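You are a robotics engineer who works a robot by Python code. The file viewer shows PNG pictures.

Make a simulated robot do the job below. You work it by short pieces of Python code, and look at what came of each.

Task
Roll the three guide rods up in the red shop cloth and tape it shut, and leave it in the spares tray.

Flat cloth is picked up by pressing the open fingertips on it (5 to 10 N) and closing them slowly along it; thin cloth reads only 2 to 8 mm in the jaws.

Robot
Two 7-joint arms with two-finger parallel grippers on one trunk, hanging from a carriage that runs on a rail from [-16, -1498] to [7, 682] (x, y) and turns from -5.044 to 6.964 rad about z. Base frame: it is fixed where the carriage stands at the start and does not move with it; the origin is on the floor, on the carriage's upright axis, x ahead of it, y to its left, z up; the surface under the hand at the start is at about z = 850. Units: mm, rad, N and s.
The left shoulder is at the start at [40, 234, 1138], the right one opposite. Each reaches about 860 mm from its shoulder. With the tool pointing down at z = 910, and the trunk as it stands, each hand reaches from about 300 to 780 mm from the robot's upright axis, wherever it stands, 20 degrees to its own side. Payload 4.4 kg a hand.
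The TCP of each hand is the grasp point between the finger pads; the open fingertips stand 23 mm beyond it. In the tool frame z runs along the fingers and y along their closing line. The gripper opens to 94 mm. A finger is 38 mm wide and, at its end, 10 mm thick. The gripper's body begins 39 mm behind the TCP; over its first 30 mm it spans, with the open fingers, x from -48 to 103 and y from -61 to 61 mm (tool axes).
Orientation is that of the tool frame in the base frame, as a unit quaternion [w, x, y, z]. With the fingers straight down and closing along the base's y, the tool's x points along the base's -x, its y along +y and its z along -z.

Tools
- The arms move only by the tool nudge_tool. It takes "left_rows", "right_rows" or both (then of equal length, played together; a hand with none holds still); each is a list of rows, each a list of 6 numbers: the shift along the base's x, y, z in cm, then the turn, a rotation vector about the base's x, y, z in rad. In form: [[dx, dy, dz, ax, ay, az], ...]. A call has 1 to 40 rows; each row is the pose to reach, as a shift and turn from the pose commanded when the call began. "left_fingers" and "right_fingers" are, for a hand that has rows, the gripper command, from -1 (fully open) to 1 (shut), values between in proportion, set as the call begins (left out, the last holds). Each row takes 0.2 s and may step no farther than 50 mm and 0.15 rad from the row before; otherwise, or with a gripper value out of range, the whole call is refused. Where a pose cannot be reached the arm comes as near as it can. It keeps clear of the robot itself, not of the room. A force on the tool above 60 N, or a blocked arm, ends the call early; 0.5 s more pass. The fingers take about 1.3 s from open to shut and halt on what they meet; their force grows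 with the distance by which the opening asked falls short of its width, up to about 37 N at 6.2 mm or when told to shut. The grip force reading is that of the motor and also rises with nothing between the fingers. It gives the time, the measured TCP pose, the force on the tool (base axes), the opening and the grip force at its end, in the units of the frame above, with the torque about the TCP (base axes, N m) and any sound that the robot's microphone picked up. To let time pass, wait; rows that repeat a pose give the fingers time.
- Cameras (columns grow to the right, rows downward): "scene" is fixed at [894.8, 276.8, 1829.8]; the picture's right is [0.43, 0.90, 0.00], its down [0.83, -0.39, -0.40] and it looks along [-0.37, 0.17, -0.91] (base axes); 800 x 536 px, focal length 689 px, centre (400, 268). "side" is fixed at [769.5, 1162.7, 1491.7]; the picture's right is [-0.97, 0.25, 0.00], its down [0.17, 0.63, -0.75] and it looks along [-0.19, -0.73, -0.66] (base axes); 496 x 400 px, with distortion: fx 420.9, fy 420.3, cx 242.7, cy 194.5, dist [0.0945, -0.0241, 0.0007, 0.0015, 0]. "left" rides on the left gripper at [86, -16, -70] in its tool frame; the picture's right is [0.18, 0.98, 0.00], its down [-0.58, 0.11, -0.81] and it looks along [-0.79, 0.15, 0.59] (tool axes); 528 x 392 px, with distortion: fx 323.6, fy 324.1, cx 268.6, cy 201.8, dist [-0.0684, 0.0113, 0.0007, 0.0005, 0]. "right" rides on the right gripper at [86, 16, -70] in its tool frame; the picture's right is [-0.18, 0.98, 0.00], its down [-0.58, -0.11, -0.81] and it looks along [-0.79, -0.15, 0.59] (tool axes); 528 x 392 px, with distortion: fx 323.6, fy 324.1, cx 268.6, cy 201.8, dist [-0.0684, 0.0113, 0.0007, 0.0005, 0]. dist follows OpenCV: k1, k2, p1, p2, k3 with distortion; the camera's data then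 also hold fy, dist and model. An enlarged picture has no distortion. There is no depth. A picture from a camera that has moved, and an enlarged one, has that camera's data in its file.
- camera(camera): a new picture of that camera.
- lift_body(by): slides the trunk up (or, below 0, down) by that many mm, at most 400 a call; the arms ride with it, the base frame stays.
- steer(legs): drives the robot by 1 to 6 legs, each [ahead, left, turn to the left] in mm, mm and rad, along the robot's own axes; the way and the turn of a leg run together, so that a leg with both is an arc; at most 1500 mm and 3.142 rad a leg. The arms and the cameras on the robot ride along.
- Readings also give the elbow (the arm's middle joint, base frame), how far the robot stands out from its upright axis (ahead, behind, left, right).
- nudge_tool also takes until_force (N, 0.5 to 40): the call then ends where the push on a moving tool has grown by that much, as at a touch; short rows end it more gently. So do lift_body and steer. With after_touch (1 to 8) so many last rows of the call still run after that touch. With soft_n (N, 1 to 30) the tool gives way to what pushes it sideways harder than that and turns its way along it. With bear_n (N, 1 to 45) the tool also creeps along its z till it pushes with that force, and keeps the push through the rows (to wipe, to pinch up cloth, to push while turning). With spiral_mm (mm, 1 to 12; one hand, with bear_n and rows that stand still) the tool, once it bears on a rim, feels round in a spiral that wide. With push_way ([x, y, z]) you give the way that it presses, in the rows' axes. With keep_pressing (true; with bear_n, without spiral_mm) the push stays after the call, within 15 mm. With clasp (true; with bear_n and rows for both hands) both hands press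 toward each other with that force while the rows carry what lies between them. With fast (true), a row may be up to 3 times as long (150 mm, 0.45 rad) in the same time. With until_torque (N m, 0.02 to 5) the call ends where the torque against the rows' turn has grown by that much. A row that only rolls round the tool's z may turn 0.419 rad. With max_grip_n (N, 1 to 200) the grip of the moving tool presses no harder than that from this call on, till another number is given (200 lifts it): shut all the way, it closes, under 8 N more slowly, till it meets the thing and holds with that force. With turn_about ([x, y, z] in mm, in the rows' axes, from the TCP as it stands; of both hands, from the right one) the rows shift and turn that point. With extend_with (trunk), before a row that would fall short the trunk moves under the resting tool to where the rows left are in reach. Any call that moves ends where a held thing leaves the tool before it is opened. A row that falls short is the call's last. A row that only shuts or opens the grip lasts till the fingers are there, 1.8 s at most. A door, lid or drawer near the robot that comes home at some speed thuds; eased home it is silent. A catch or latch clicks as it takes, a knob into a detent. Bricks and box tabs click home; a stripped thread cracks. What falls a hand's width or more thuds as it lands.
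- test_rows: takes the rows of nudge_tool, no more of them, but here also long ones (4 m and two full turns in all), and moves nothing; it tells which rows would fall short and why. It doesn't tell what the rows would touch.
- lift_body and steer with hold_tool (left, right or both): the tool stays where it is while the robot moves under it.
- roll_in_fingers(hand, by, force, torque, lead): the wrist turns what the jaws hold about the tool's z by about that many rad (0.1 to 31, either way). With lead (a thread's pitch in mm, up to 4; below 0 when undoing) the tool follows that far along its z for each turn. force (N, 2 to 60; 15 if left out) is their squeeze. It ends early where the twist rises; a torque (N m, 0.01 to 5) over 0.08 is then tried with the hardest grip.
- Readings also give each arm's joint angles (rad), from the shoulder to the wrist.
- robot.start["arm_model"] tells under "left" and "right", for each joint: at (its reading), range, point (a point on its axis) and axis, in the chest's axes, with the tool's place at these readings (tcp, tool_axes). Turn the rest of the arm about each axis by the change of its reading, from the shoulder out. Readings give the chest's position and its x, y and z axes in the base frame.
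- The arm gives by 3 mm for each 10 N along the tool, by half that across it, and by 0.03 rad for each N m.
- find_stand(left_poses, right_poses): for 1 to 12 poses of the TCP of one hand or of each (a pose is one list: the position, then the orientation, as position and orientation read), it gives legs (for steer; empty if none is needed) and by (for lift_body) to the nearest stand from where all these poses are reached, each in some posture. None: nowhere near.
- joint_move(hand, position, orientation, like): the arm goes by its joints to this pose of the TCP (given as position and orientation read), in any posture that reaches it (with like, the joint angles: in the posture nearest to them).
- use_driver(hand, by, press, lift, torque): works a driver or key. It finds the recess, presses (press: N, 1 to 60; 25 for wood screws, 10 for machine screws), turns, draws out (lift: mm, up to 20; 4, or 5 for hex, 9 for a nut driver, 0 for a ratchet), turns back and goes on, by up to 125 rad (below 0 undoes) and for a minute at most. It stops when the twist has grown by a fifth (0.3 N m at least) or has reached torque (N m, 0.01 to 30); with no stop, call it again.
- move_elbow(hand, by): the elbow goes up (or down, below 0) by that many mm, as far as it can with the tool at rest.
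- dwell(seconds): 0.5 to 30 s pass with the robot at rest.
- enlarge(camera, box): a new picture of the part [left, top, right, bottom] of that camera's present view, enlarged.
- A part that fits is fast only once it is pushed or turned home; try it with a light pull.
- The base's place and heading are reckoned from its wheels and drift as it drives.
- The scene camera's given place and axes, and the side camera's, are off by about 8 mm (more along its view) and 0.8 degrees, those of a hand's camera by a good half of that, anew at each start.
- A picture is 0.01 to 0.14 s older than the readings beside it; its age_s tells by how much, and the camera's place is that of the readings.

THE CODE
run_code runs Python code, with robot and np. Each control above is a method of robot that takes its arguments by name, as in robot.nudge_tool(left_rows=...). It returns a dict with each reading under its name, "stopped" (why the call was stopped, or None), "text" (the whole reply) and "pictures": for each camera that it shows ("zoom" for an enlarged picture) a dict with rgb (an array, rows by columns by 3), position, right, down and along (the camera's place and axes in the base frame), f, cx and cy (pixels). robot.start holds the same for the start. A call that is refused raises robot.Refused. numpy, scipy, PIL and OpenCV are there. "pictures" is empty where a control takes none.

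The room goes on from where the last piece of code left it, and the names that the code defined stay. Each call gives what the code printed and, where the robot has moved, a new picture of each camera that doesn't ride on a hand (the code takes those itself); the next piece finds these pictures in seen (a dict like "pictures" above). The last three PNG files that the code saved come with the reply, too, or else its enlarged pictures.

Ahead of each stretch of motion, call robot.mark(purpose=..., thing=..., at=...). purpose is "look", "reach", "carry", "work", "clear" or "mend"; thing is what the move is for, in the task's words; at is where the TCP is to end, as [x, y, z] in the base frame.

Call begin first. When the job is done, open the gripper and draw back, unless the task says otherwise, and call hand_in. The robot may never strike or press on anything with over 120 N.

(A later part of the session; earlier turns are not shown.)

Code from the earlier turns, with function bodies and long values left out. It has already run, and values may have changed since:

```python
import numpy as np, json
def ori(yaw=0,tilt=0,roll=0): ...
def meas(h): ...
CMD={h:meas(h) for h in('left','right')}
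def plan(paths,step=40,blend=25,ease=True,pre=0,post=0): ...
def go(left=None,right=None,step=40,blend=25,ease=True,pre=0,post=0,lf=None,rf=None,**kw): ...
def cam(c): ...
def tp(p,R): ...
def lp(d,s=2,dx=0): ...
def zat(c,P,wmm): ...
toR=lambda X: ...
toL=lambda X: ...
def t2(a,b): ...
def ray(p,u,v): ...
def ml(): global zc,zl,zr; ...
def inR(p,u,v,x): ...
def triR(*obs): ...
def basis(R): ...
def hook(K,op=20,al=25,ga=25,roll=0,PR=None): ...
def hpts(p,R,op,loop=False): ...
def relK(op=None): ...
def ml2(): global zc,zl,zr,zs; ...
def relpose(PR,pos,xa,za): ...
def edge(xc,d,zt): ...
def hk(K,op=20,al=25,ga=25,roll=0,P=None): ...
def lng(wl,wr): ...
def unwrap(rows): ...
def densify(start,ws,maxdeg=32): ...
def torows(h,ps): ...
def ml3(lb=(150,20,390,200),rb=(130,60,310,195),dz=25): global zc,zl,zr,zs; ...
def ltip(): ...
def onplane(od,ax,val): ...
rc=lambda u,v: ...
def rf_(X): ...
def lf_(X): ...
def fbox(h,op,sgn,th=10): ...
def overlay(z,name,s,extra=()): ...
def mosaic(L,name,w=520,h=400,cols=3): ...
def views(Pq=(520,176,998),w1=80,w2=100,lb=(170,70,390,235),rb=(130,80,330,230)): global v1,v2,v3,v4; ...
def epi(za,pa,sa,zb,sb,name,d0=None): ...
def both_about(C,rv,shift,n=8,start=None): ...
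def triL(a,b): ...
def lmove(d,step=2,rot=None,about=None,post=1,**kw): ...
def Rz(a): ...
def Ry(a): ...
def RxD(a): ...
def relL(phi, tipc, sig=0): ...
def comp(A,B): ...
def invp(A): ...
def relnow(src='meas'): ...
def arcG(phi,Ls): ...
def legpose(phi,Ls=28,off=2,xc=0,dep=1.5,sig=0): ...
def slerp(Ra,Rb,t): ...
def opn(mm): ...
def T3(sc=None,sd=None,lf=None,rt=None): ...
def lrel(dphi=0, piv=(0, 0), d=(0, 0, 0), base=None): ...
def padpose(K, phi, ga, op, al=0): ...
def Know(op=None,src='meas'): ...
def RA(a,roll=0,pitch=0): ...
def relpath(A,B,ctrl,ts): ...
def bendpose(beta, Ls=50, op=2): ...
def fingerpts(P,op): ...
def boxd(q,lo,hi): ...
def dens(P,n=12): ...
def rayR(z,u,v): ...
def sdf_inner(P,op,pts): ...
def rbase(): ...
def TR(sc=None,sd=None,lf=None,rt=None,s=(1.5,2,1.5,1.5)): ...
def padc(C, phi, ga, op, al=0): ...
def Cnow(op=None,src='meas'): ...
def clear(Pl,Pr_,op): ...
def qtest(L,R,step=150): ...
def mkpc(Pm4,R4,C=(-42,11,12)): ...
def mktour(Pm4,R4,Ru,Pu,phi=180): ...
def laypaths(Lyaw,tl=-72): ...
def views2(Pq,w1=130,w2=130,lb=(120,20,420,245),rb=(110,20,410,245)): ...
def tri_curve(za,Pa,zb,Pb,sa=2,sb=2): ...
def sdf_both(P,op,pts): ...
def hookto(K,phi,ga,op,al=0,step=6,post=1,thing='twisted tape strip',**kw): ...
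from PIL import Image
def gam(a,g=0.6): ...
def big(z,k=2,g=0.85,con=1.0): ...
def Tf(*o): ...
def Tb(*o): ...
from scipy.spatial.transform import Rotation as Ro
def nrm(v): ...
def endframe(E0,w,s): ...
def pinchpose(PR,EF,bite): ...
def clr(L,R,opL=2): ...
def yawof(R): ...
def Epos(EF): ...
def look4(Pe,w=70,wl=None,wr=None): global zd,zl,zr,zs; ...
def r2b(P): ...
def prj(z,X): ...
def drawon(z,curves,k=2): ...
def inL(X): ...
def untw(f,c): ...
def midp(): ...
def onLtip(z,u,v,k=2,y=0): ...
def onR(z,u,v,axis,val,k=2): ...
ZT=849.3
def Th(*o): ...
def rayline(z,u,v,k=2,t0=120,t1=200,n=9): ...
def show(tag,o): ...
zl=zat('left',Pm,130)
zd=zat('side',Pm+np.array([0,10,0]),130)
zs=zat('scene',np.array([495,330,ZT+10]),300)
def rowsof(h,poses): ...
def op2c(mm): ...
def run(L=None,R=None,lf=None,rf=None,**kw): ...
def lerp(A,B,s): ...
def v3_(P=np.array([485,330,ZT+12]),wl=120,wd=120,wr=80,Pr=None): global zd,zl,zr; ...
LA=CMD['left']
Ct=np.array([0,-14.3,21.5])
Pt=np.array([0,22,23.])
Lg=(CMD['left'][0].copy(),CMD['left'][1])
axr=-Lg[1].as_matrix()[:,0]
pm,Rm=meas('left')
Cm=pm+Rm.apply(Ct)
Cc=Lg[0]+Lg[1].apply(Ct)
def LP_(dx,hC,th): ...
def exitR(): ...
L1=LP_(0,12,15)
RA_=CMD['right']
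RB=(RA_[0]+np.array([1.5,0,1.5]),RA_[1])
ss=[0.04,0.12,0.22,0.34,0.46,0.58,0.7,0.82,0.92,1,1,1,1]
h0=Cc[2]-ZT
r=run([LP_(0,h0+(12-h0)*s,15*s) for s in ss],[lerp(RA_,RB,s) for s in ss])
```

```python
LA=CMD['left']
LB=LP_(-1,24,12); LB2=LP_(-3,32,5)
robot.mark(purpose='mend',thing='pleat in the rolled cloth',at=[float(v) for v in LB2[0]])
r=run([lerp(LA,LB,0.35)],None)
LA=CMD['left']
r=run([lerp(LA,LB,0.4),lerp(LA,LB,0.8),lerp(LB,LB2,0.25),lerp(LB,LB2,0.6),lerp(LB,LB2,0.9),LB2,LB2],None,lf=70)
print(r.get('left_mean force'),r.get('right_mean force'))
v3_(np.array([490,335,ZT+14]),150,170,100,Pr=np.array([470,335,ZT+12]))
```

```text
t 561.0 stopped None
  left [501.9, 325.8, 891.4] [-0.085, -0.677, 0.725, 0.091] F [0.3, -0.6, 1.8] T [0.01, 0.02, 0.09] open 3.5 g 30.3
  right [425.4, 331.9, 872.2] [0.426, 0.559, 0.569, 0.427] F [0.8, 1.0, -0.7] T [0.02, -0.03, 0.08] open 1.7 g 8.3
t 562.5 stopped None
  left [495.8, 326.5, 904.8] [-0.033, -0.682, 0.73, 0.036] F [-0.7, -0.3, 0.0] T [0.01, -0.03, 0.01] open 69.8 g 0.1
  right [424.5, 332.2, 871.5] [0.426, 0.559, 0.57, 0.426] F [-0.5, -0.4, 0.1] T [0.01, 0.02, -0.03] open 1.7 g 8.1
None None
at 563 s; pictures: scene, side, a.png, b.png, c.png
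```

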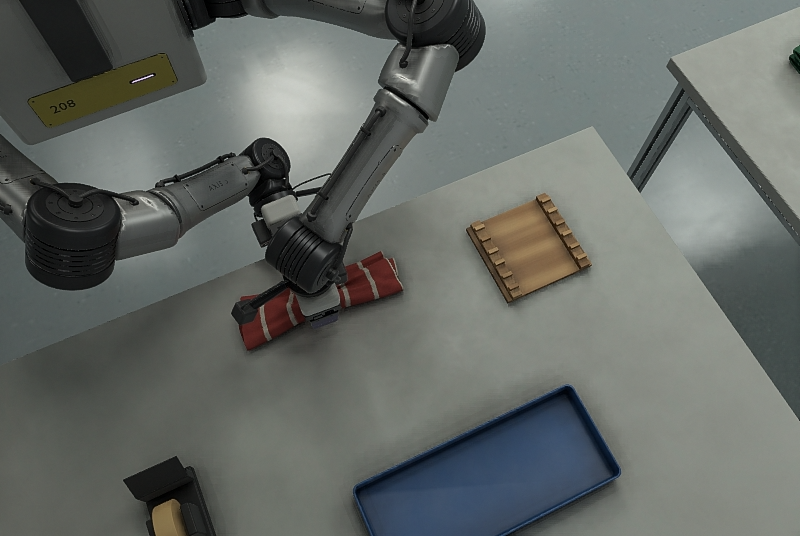

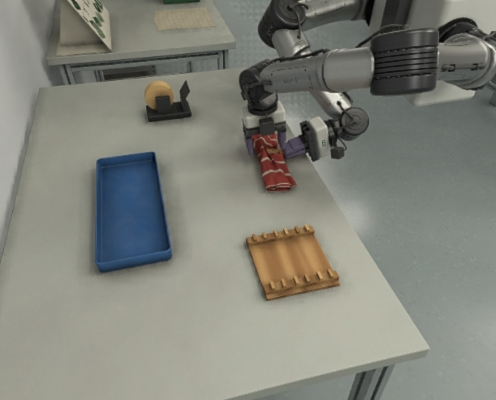

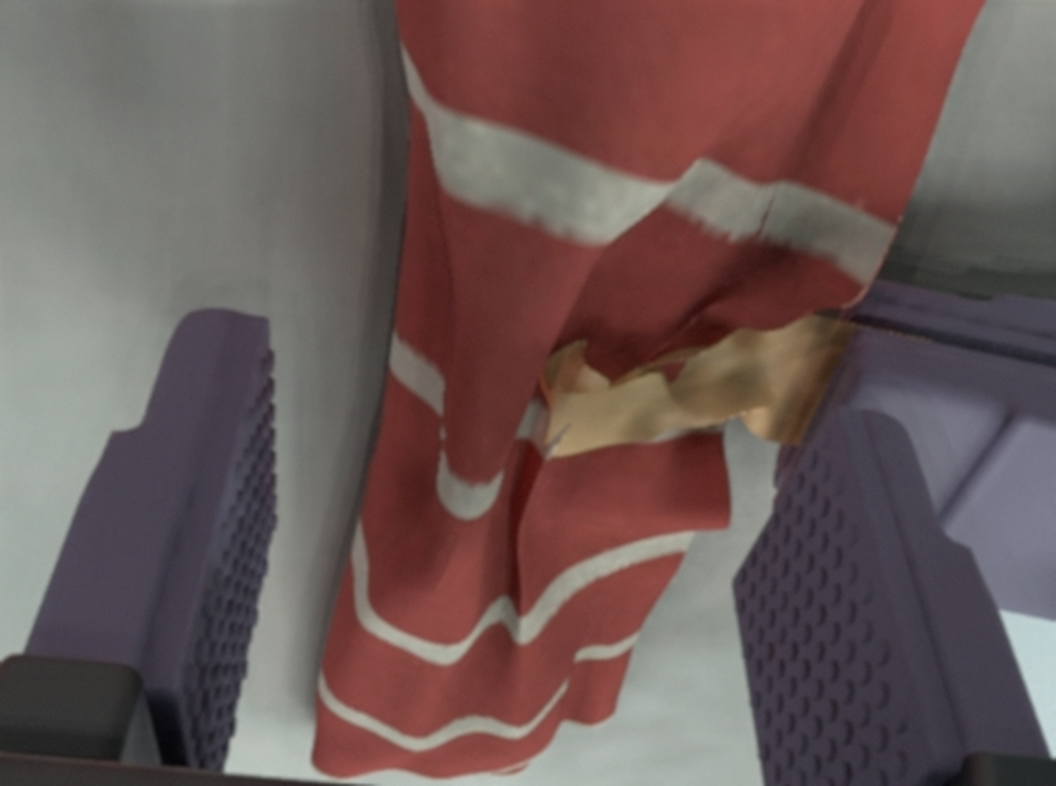

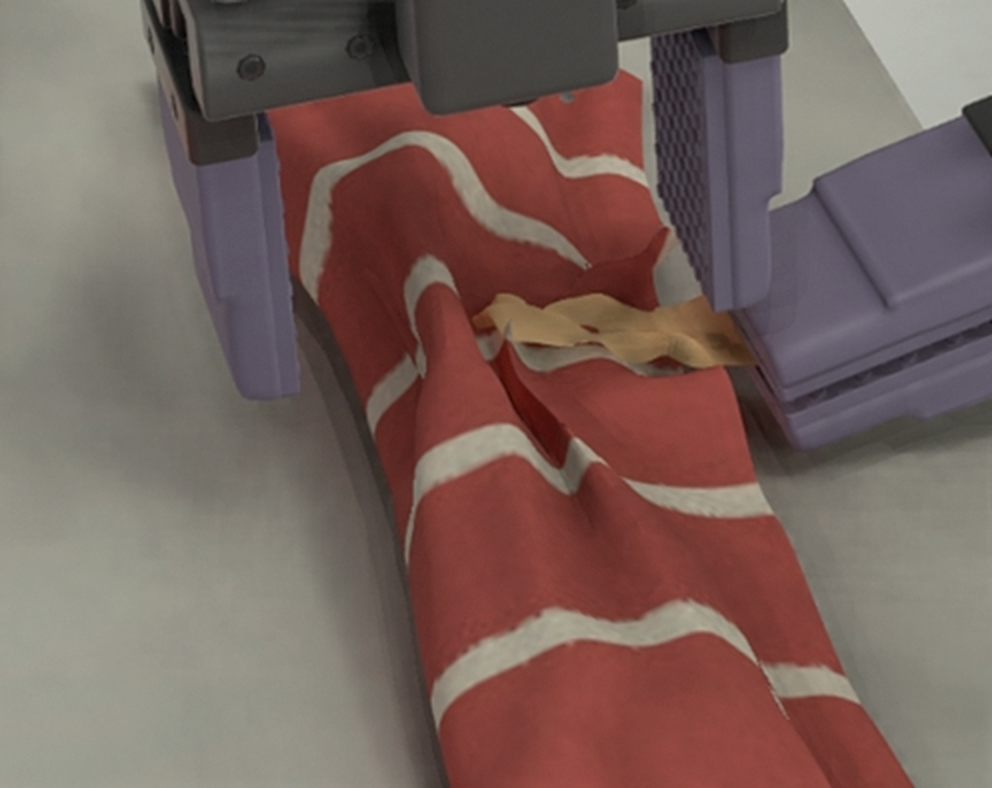

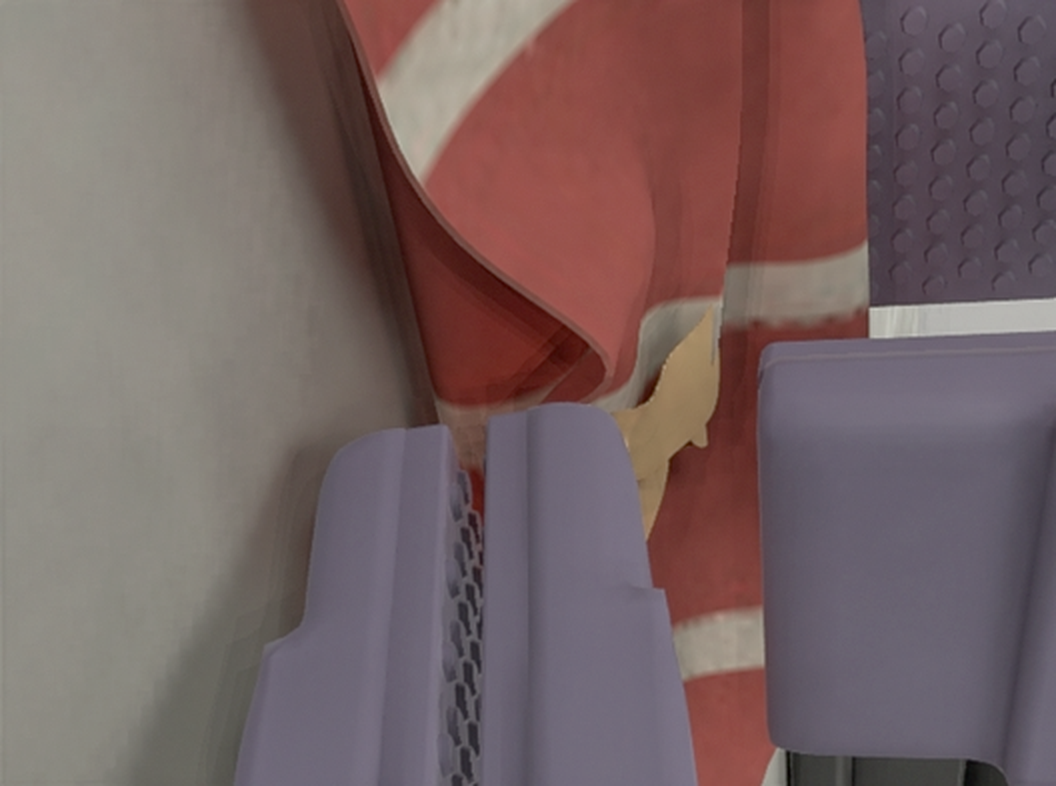

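```python
LU=tp(np.array([520,327,ZT+75]),ori(176))
robot.mark(purpose='mend',thing='pleat in the rolled cloth',at=[float(v) for v in LU[0]])
LA=CMD['left']
r=go(left=[(LA[0]+np.array([3,0,18.]),LA[1]),LU],step=16,post=1)
zl=cam('left'); zd=zat('side',np.array([490,345,ZT+12]),220); zs=zat('scene',np.array([490,330,ZT+10]),300)
big(zl).save('a.png');big(zd).save('b.png');big(zs,1).resize((1200,804),Image.LANCZOS).save('c.png')
```

```text
Traceback (most recent call last):
  File "code300", line 1, in <module>
    LU=tp(np.array([520,327,ZT+75]),ori(176))
                                    ~~~^^^^^
  File "code8", line 3, in ori
    def ori(yaw=0,tilt=0,roll=0): return Rot.from_euler('z',yaw,degrees=True)*Rot.from_euler('y',tilt,degrees=True)*Rot.from_euler('x',roll,degrees=True)*RB
                                         ~~~~~~~~~~~~~~~~~~~~~~~~~~~~~~~~~~~~~~~~~~~~~~~~~~~~~~~~~~~~~~~~~~~~~~~~~~~~~~~~~~~~~~~~~~~~~~~~~~~~~~~~~~~~~~~~^~~
TypeError: Argument 'other' has incorrect type (expected scipy.spatial.transform._rotation.Rotation, got tuple)
at 563 s; pictures: none, as the robot has not moved
```

```python
RB=Ro.from_matrix(np.array([[0,1,0],[1,0,0],[0,0,-1.]]))
print(ori(178).as_matrix().T.round(2).tolist(), ori(-2,-72).as_matrix().T.round(2).tolist(), RA(18,0,-3).as_matrix().T.round(2).tolist())
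assert np.allclose(ori(-2,-72).as_matrix().T,[[0.03, 1.0, 0.0], [0.31, -0.01, 0.95], [0.95, -0.03, -0.31]],atol=0.02)
LU=tp(np.array([520,327,ZT+75]),ori(176))
robot.mark(purpose='mend',thing='pleat in the rolled cloth',at=[float(v) for v in LU[0]])
LA=CMD['left']
r=go(left=[(LA[0]+np.array([3,0,18.]),LA[1]),LU],step=16,post=1)
zl=cam('left'); zd=zat('side',np.array([490,345,ZT+12]),220); zs=zat('scene',np.array([490,330,ZT+10]),300)
big(zl).save('a.png');big(zd).save('b.png');big(zs,1).resize((1200,804),Image.LANCZOS).save('c.png')
```

```text
[[-0.03, -1.0, -0.0], [-1.0, 0.03, 0.0], [0.0, 0.0, -1.0]] [[0.03, 1.0, 0.0], [0.31, -0.01, 0.95], [0.95, -0.03, -0.31]] [[-0.05, -0.02, 1.0], [0.31, -0.95, 0.0], [0.95, 0.31, 0.05]]
Traceback (most recent call last):
  File "code301", line 7, in <module>
    r=go(left=[(LA[0]+np.array([3,0,18.]),LA[1]),LU],step=16,post=1)
  File "code8", line 50, in go
    return run(plan({h:w for h,w in(('left',left),('right',right)) if w},step,blend,ease,pre,post),lf,rf,**kw)
  File "code290", line 7, in run
    if L is not None: a['left_rows']=rowsof('left',L)
                                     ~~~~~~^^^^^^^^^^
  File "code290", line 3, in rowsof
    return [[float(v) for v in np.r_[(p-p0)/10,(R*R0.inv()).as_rotvec()]] for p,R in poses]
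                                                                              ^^^
ValueError: too many values to unpack (expected 2)
at 563 s; pictures: none, as the robot has not moved
```

```python
run2=run
pl=plan({'left':[(LA[0]+np.array([3,0,18.]),LA[1]),LU]},16,25,True,0,1)
print(type(pl),pl.keys(),len(pl['left']),pl['left'][0],pl['left'][-1])
print(CMD['left'][0],meas('left')[0])
```

```text
<class 'dict'> dict_keys(['left']) 6 (array([498.74, 326.67, 911.25]), Rotation.from_matrix(array([[-0.07, -0.99, -0.09],
                            [-1.  ,  0.07,  0.01],
                            [ 0.  ,  0.09, -1.  ]]))) (array([520. , 327. , 947.3]), Rotation.from_matrix(array([[-0.07, -1.  ,  0.  ],
                            [-1.  ,  0.07,  0.  ],
                            [-0.  , -0.  , -1.  ]])))
[497.52 326.67 903.96] [495.8 326.5 904.8]
at 563 s; pictures: none, as the robot has not moved
```

```python
def run(pl,lf=None,rf=None,**kw): return run2(pl.get('left'),pl.get('right'),lf,rf,**kw)
robot.mark(purpose='mend',thing='pleat in the rolled cloth',at=[float(v) for v in LU[0]])
r=go(left=[(LA[0]+np.array([3,0,18.]),LA[1]),LU],step=14,post=1)
zl=cam('left'); zd=zat('side',np.array([490,345,ZT+12]),220); zs=zat('scene',np.array([490,330,ZT+10]),300)
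big(zl).save('a.png');big(zd).save('b.png');big(zs,1).resize((1200,804),Image.LANCZOS).save('c.png')
```

```text
t 564.4 stopped None
  left [519.3, 326.3, 947.4] [-0.004, -0.683, 0.731, 0.003] F [0.4, -0.8, 0.2] T [-0.02, -0.02, 0.03] open 69.8 g 0.0
  right [424.8, 332.0, 871.4] [0.426, 0.559, 0.57, 0.426] F [-0.5, -0.1, 0.2] T [-0.02, 0.0, 0.01] open 1.7 g 7.8
at 564 s; pictures: scene, side, a.png, b.png, c.png
```

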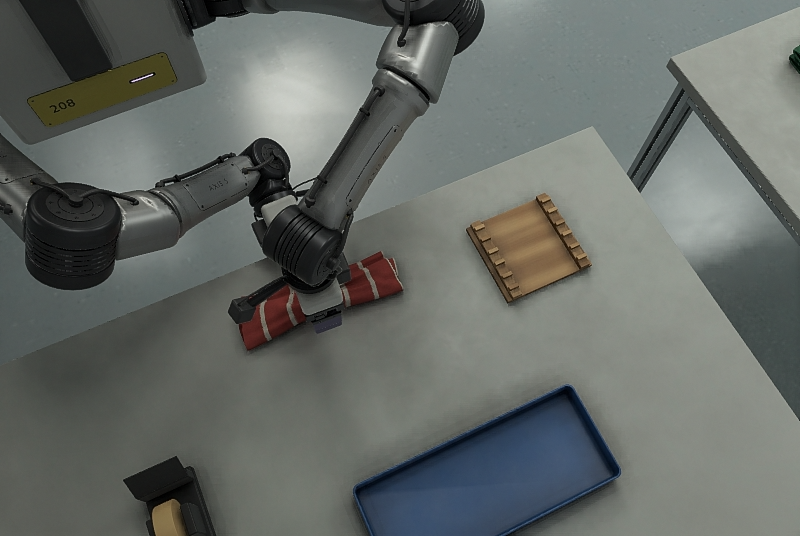

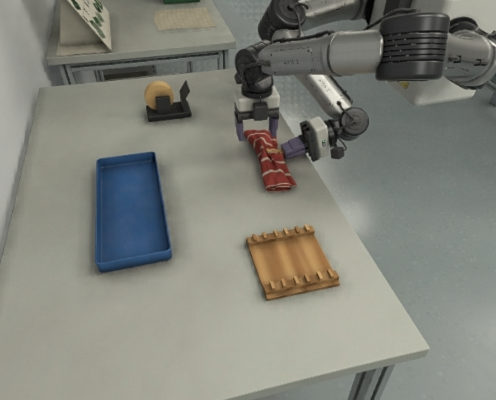

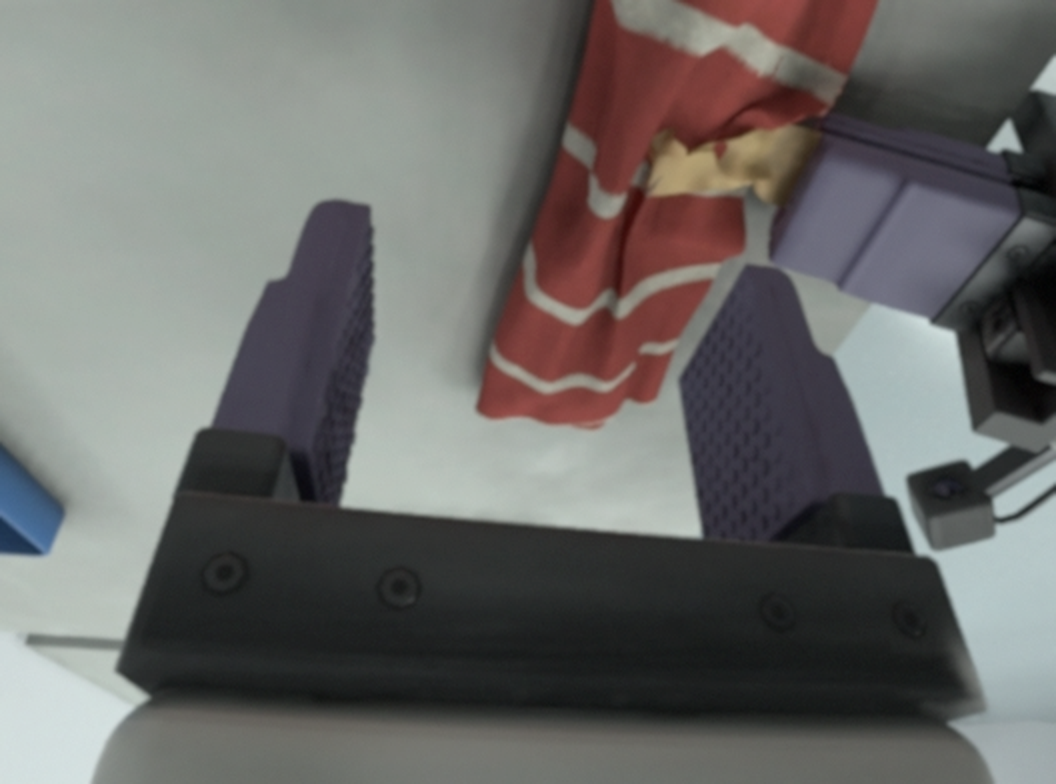

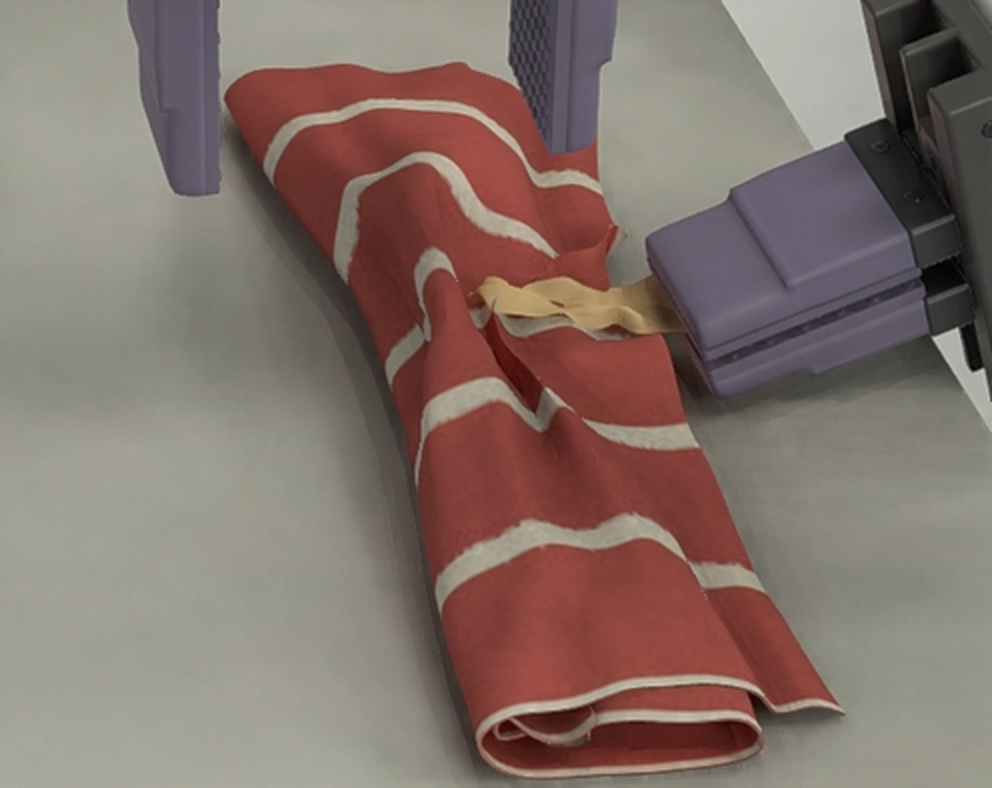

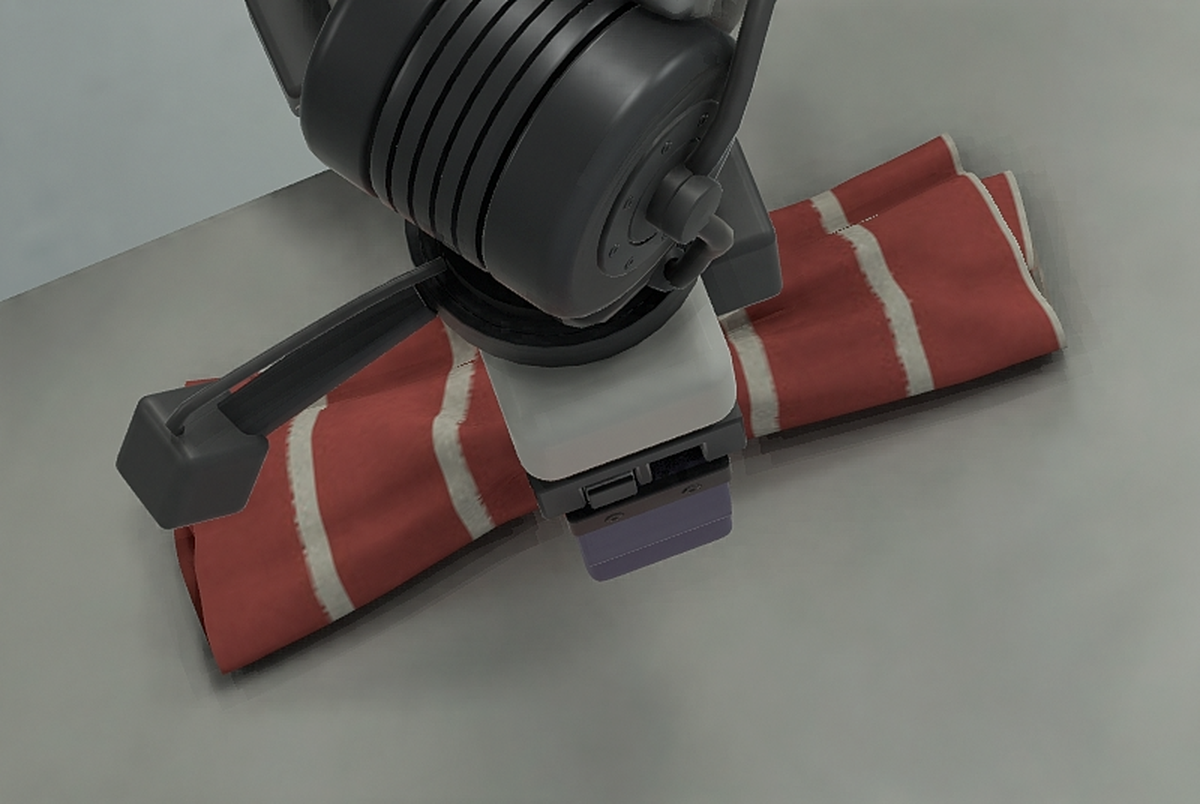

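```python
zl=zat('left',np.array([490,340,ZT+15]),190); zd=zat('side',np.array([490,345,ZT+12]),170)
big(zl).save('a.png');big(zd).save('b.png')
zr=cam('right'); big(zr,2,0.6).save('c.png')
```

```text
at 564 s; pictures: a.png, b.png, c.png
```

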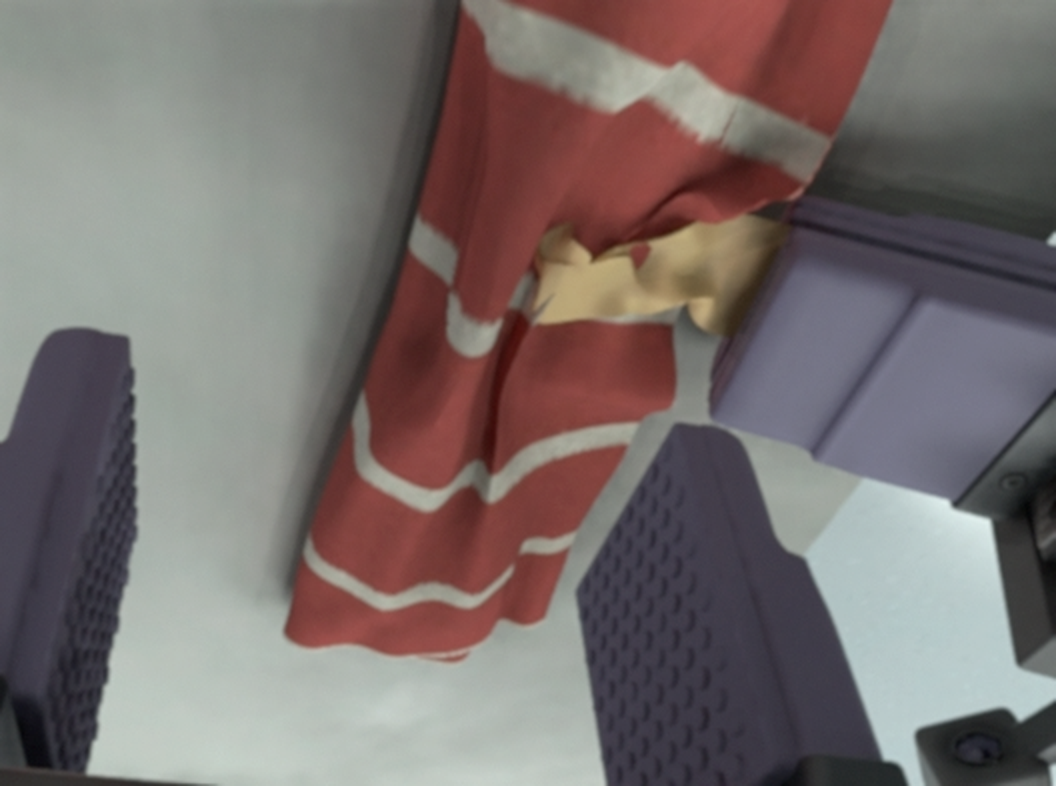

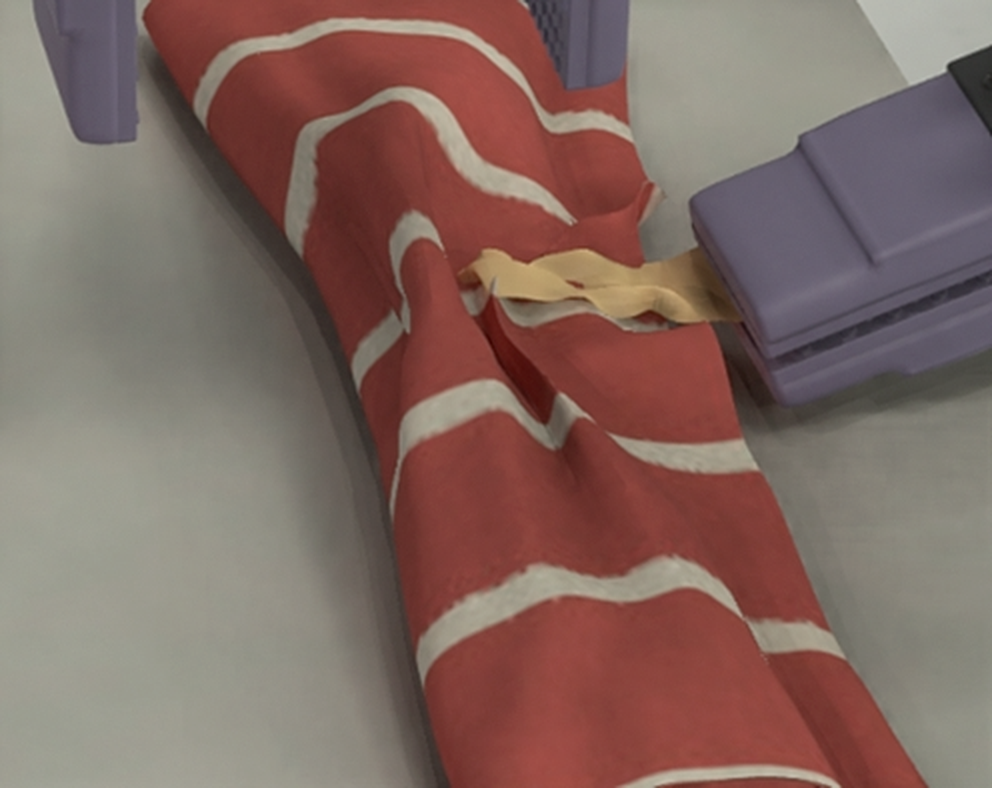

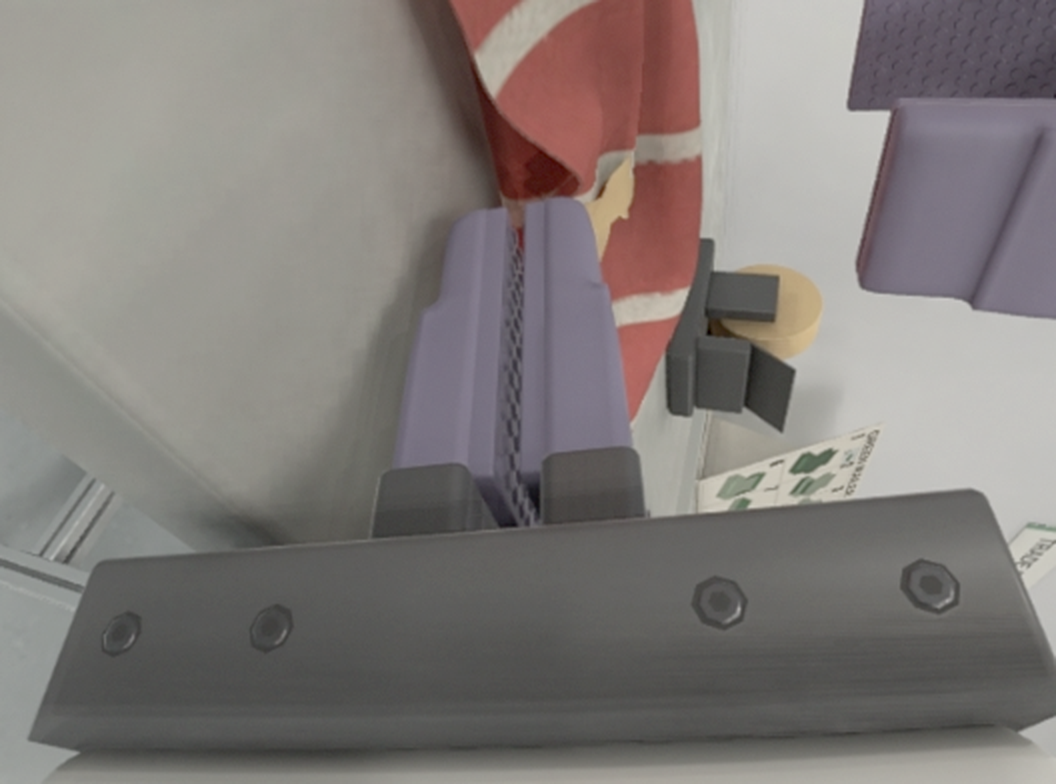

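```python
A=[(358,392),(375,360),(408,332),(400,270),(410,240),(440,247),(470,312),(520,326),(590,313),(665,330)]
B=[(408,250),(430,270),(452,290),(448,335),(470,357),(495,335),(520,310),(535,322),(600,322),(672,324)]
for a,b in zip(A,B): print(a,b,Th((zd,a[0]/2,a[1]/2),(zl,b[0]/2,b[1]/2)))
A=[(393,520),(403,450),(450,425),(495,408),(555,450),(578,420),(640,460),(700,472),(760,470)]
B=[(353,430),(357,470),(390,497),(430,512),(472,487),(492,504),(540,468),(590,450),(628,442)]
show('s372',tri_curve(zd,A,zl,B))
A=[(424,680),(470,632),(560,598),(620,602),(690,587),(745,622),(765,654),(845,658)]
B=[(303,558),(340,590),(388,611),(425,601),(470,609),(510,585),(522,553),(570,548)]
show('s414',tri_curve(zd,A,zl,B))
```

```text
(358, 392) (408, 250) (array([512.7, 332.2,   9.5]), [0.0, 0.0])
(375, 360) (430, 270) (array([509.2, 331.9,  15.6]), [0.5, 0.5])
(408, 332) (452, 290) (array([504.5, 332.5,  20.7]), [0.4, 0.4])
(400, 270) (448, 335) (array([506.2, 332.5,  33.9]), [0.2, 0.2])
(410, 240) (470, 357) (array([503.6, 332.1,  39.6]), [0.7, 0.7])
(440, 247) (495, 335) (array([498.5, 330.3,  35.7]), [0.2, 0.2])
(470, 312) (520, 310) (array([492.9, 333. ,  23.4]), [0.5, 0.5])
(520, 326) (535, 322) (array([487. , 337.1,  21.5]), [1.3, 1.3])
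(590, 313) (600, 322) (array([474.5, 336.1,  21. ]), [1.6, 1.6])
(665, 330) (672, 324) (array([460.1, 337.6,  16.5]), [0.4, 0.4])
s372 [(518.8, 373.6, 13.8, 0.1), (517.3, 373.0, 27.5, 0.2), (510.0, 374.8, 32.5, 0.2), (502.6, 375.3, 34.9, 0.1), (492.2, 376.6, 25.4, 0.0), (488.4, 376.2, 30.4, 0.0), (476.7, 375.1, 19.3, 0.1), (465.4, 373.8, 13.7, 0.1), (454.4, 372.9, 11.4, 1.6)]
s414 [(526.5, 417.0, 15.2, 0.0), (519.0, 416.6, 23.2, 0.2), (504.8, 418.4, 28.6, 0.1), (494.5, 417.9, 25.4, 0.1), (482.6, 417.5, 25.8, 0.1), (471.9, 415.5, 15.0, 0.0), (468.1, 415.9, 7.9, 0.1), (454.4, 416.8, 5.0, 1.2)]
at 564 s; pictures: none, as the robot has not moved
```

```python
pR,RRr=CMD['right']
RP=(pR+np.array([-16,0,1.0]),RRr)
robot.mark(purpose='mend',thing='pleat in the rolled cloth',at=[float(v) for v in RP[0]])
r=go(right=[RP],step=5,post=2)
def v4_(P=np.array([485,340,ZT+14]),wl=190,wd=170):
    global zl,zd,zr
    zl=zat('left',P,wl); zd=zat('side',P+np.array([0,5,-2]),wd); zr=cam('right')
    big(zl).save('a.png');big(zd).save('b.png');big(zr,2,0.6).save('c.png')
v4_(np.array([490,340,ZT+15]))
```

```text
t 565.9 stopped None
  left [518.8, 326.5, 947.2] [-0.003, -0.683, 0.731, 0.002] F [-0.3, 0.3, 0.6] T [-0.02, 0.03, -0.01] open 69.8 g 0.0
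  right [408.2, 331.8, 871.8] [0.426, 0.559, 0.57, 0.426] F [0.5, 0.5, 0.0] T [0.02, 0.01, 0.03] open 1.7 g 8.1
at 566 s; pictures: scene, side, a.png, b.png, c.png
```

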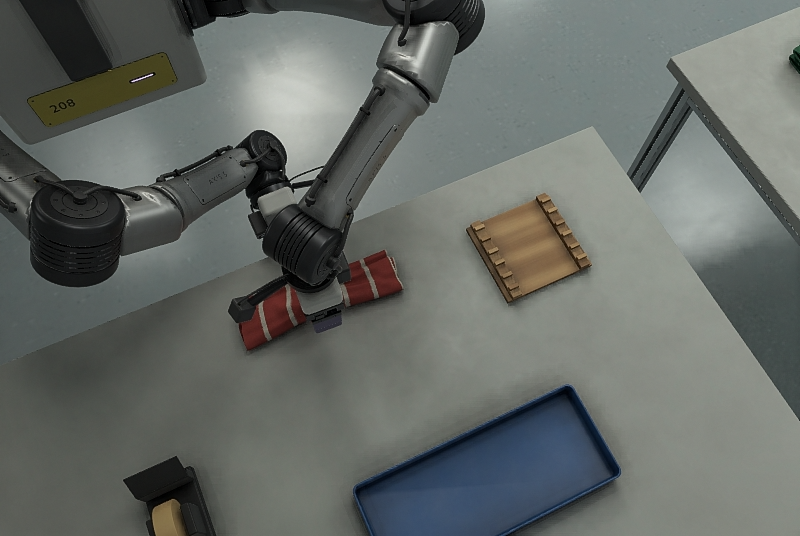

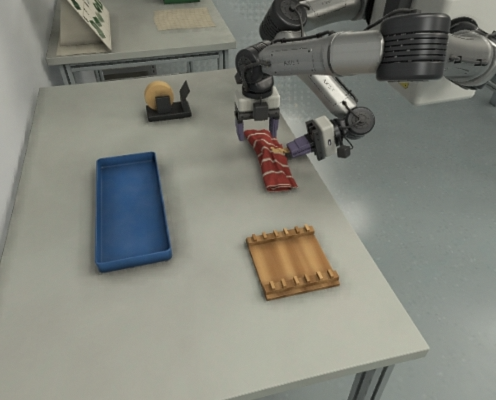

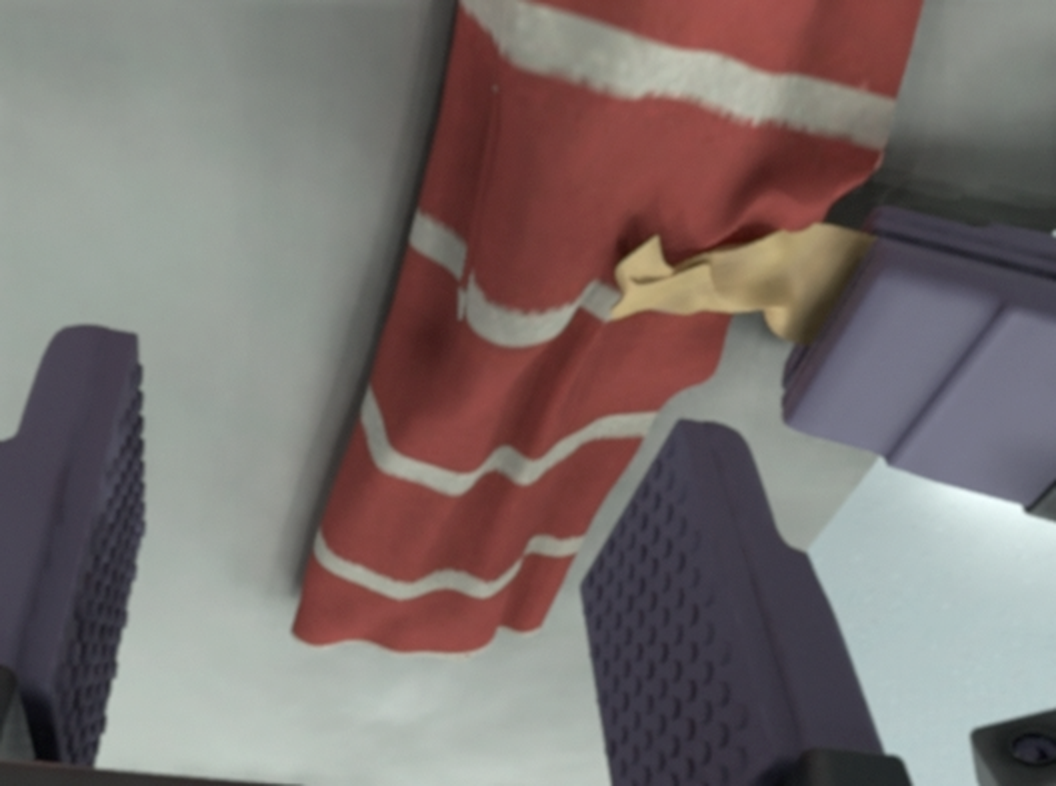

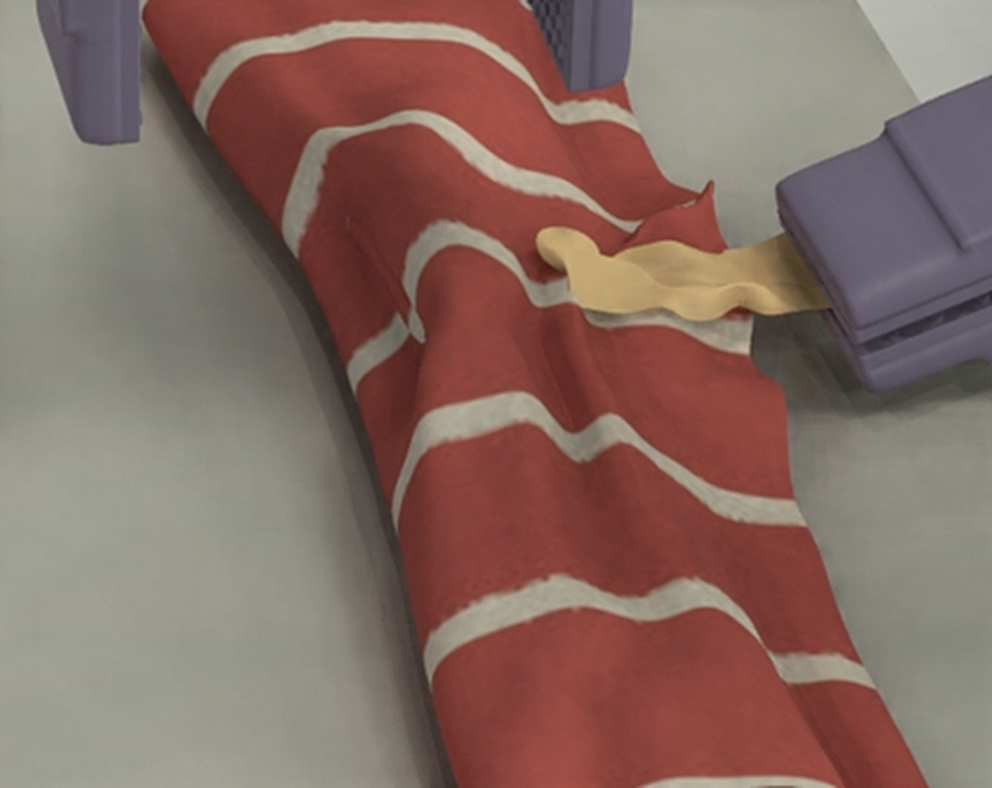

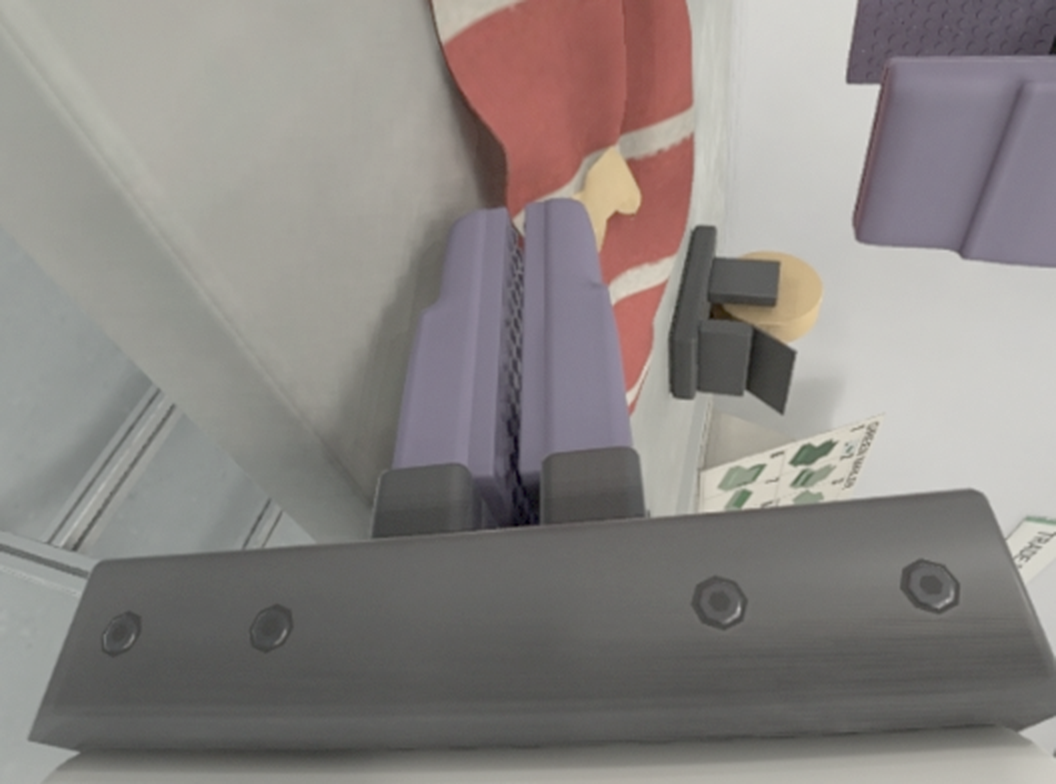

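```python
pR,RRr=CMD['right']
RP=(pR+np.array([-13,0,0.0]),RRr)
robot.mark(purpose='mend',thing='pleat in the rolled cloth',at=[float(v) for v in RP[0]])
r=go(right=[RP],step=5,post=2)
v4_(np.array([490,340,ZT+15]))
```

```text
t 567.2 stopped None
  left [518.9, 326.5, 947.2] [-0.003, -0.683, 0.731, 0.002] F [0.1, -0.7, 0.4] T [0.02, -0.01, -0.03] open 69.8 g 0.1
  right [396.0, 332.4, 871.9] [0.426, 0.559, 0.57, 0.426] F [0.2, 0.1, -0.8] T [-0.01, 0.0, 0.02] open 1.7 g 8.2
at 567 s; pictures: scene, side, a.png, b.png, c.png
```

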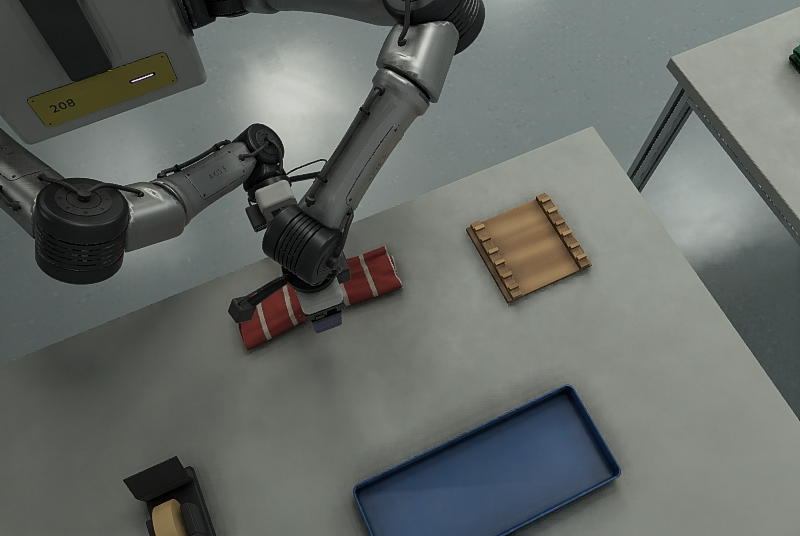

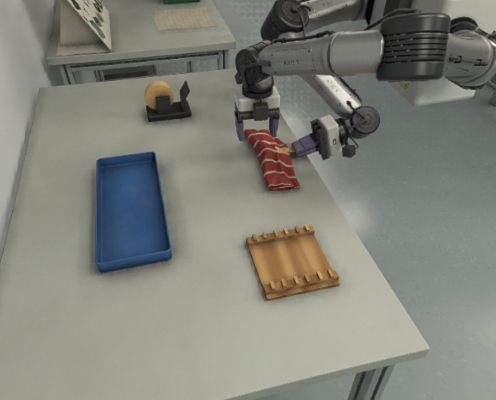

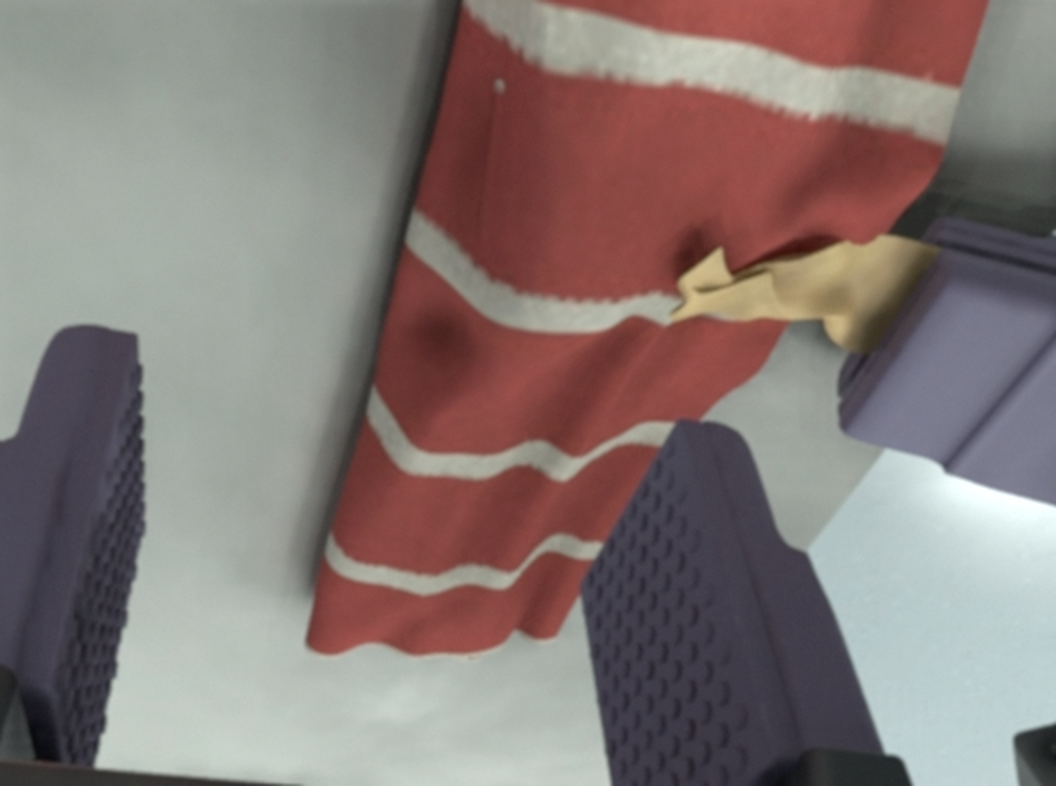

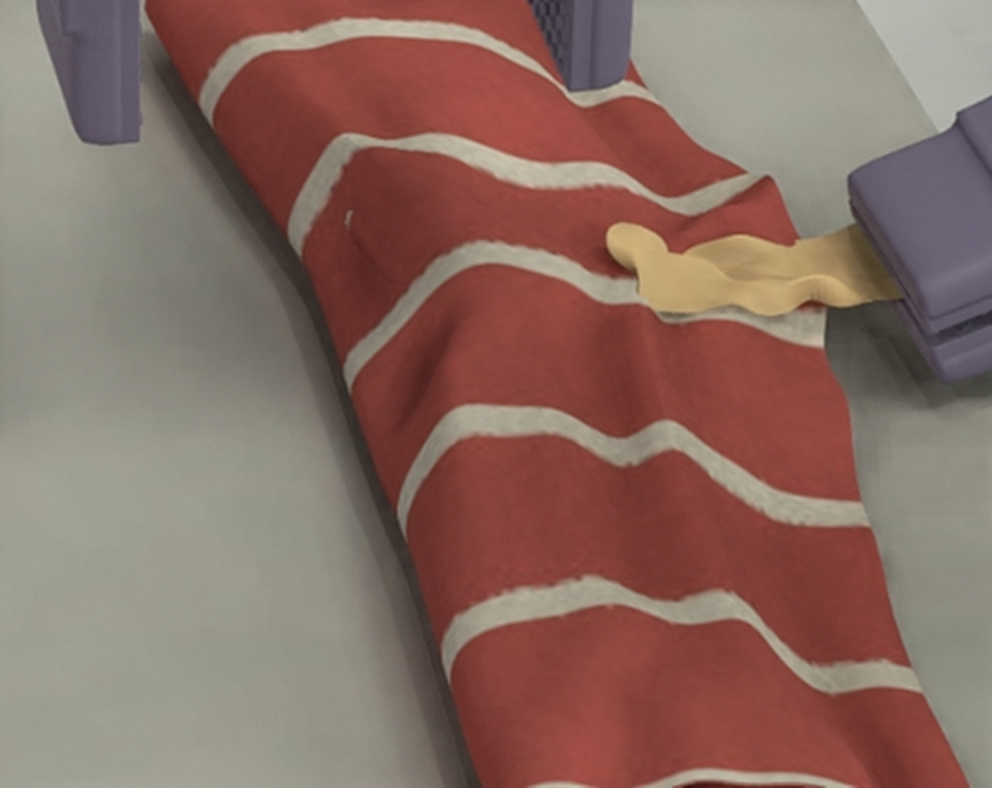

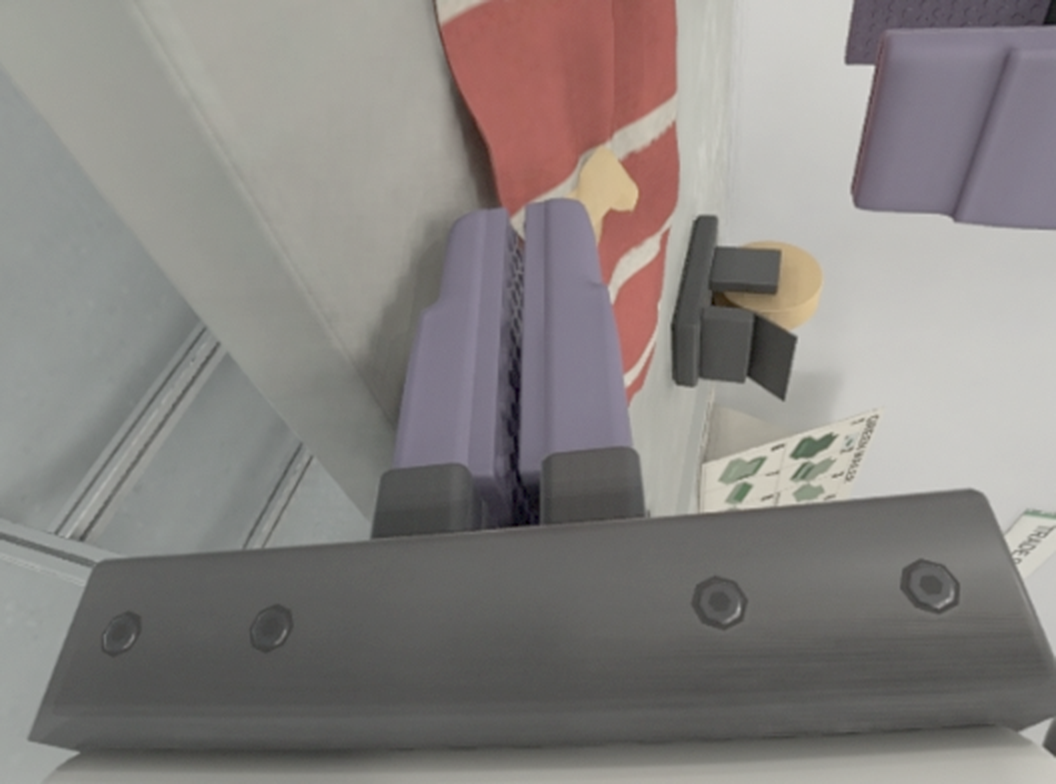

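```python
print(meas('left'), meas('right'))
v4_(np.array([450,330,865.]))
```

```text
(array([518.9, 326.5, 947.2]), Rotation.from_matrix(array([[-0.07, -1.  , -0.01],
                            [-1.  ,  0.07, -0.  ],
                            [ 0.  ,  0.01, -1.  ]]))) (array([396. , 332.4, 871.9]), Rotation.from_matrix(array([[-0.01,  0.27,  0.96],
                            [ 1.  ,  0.01,  0.01],
                            [-0.01,  0.96, -0.27]])))
at 567 s; pictures: a.png, b.png, c.png
```

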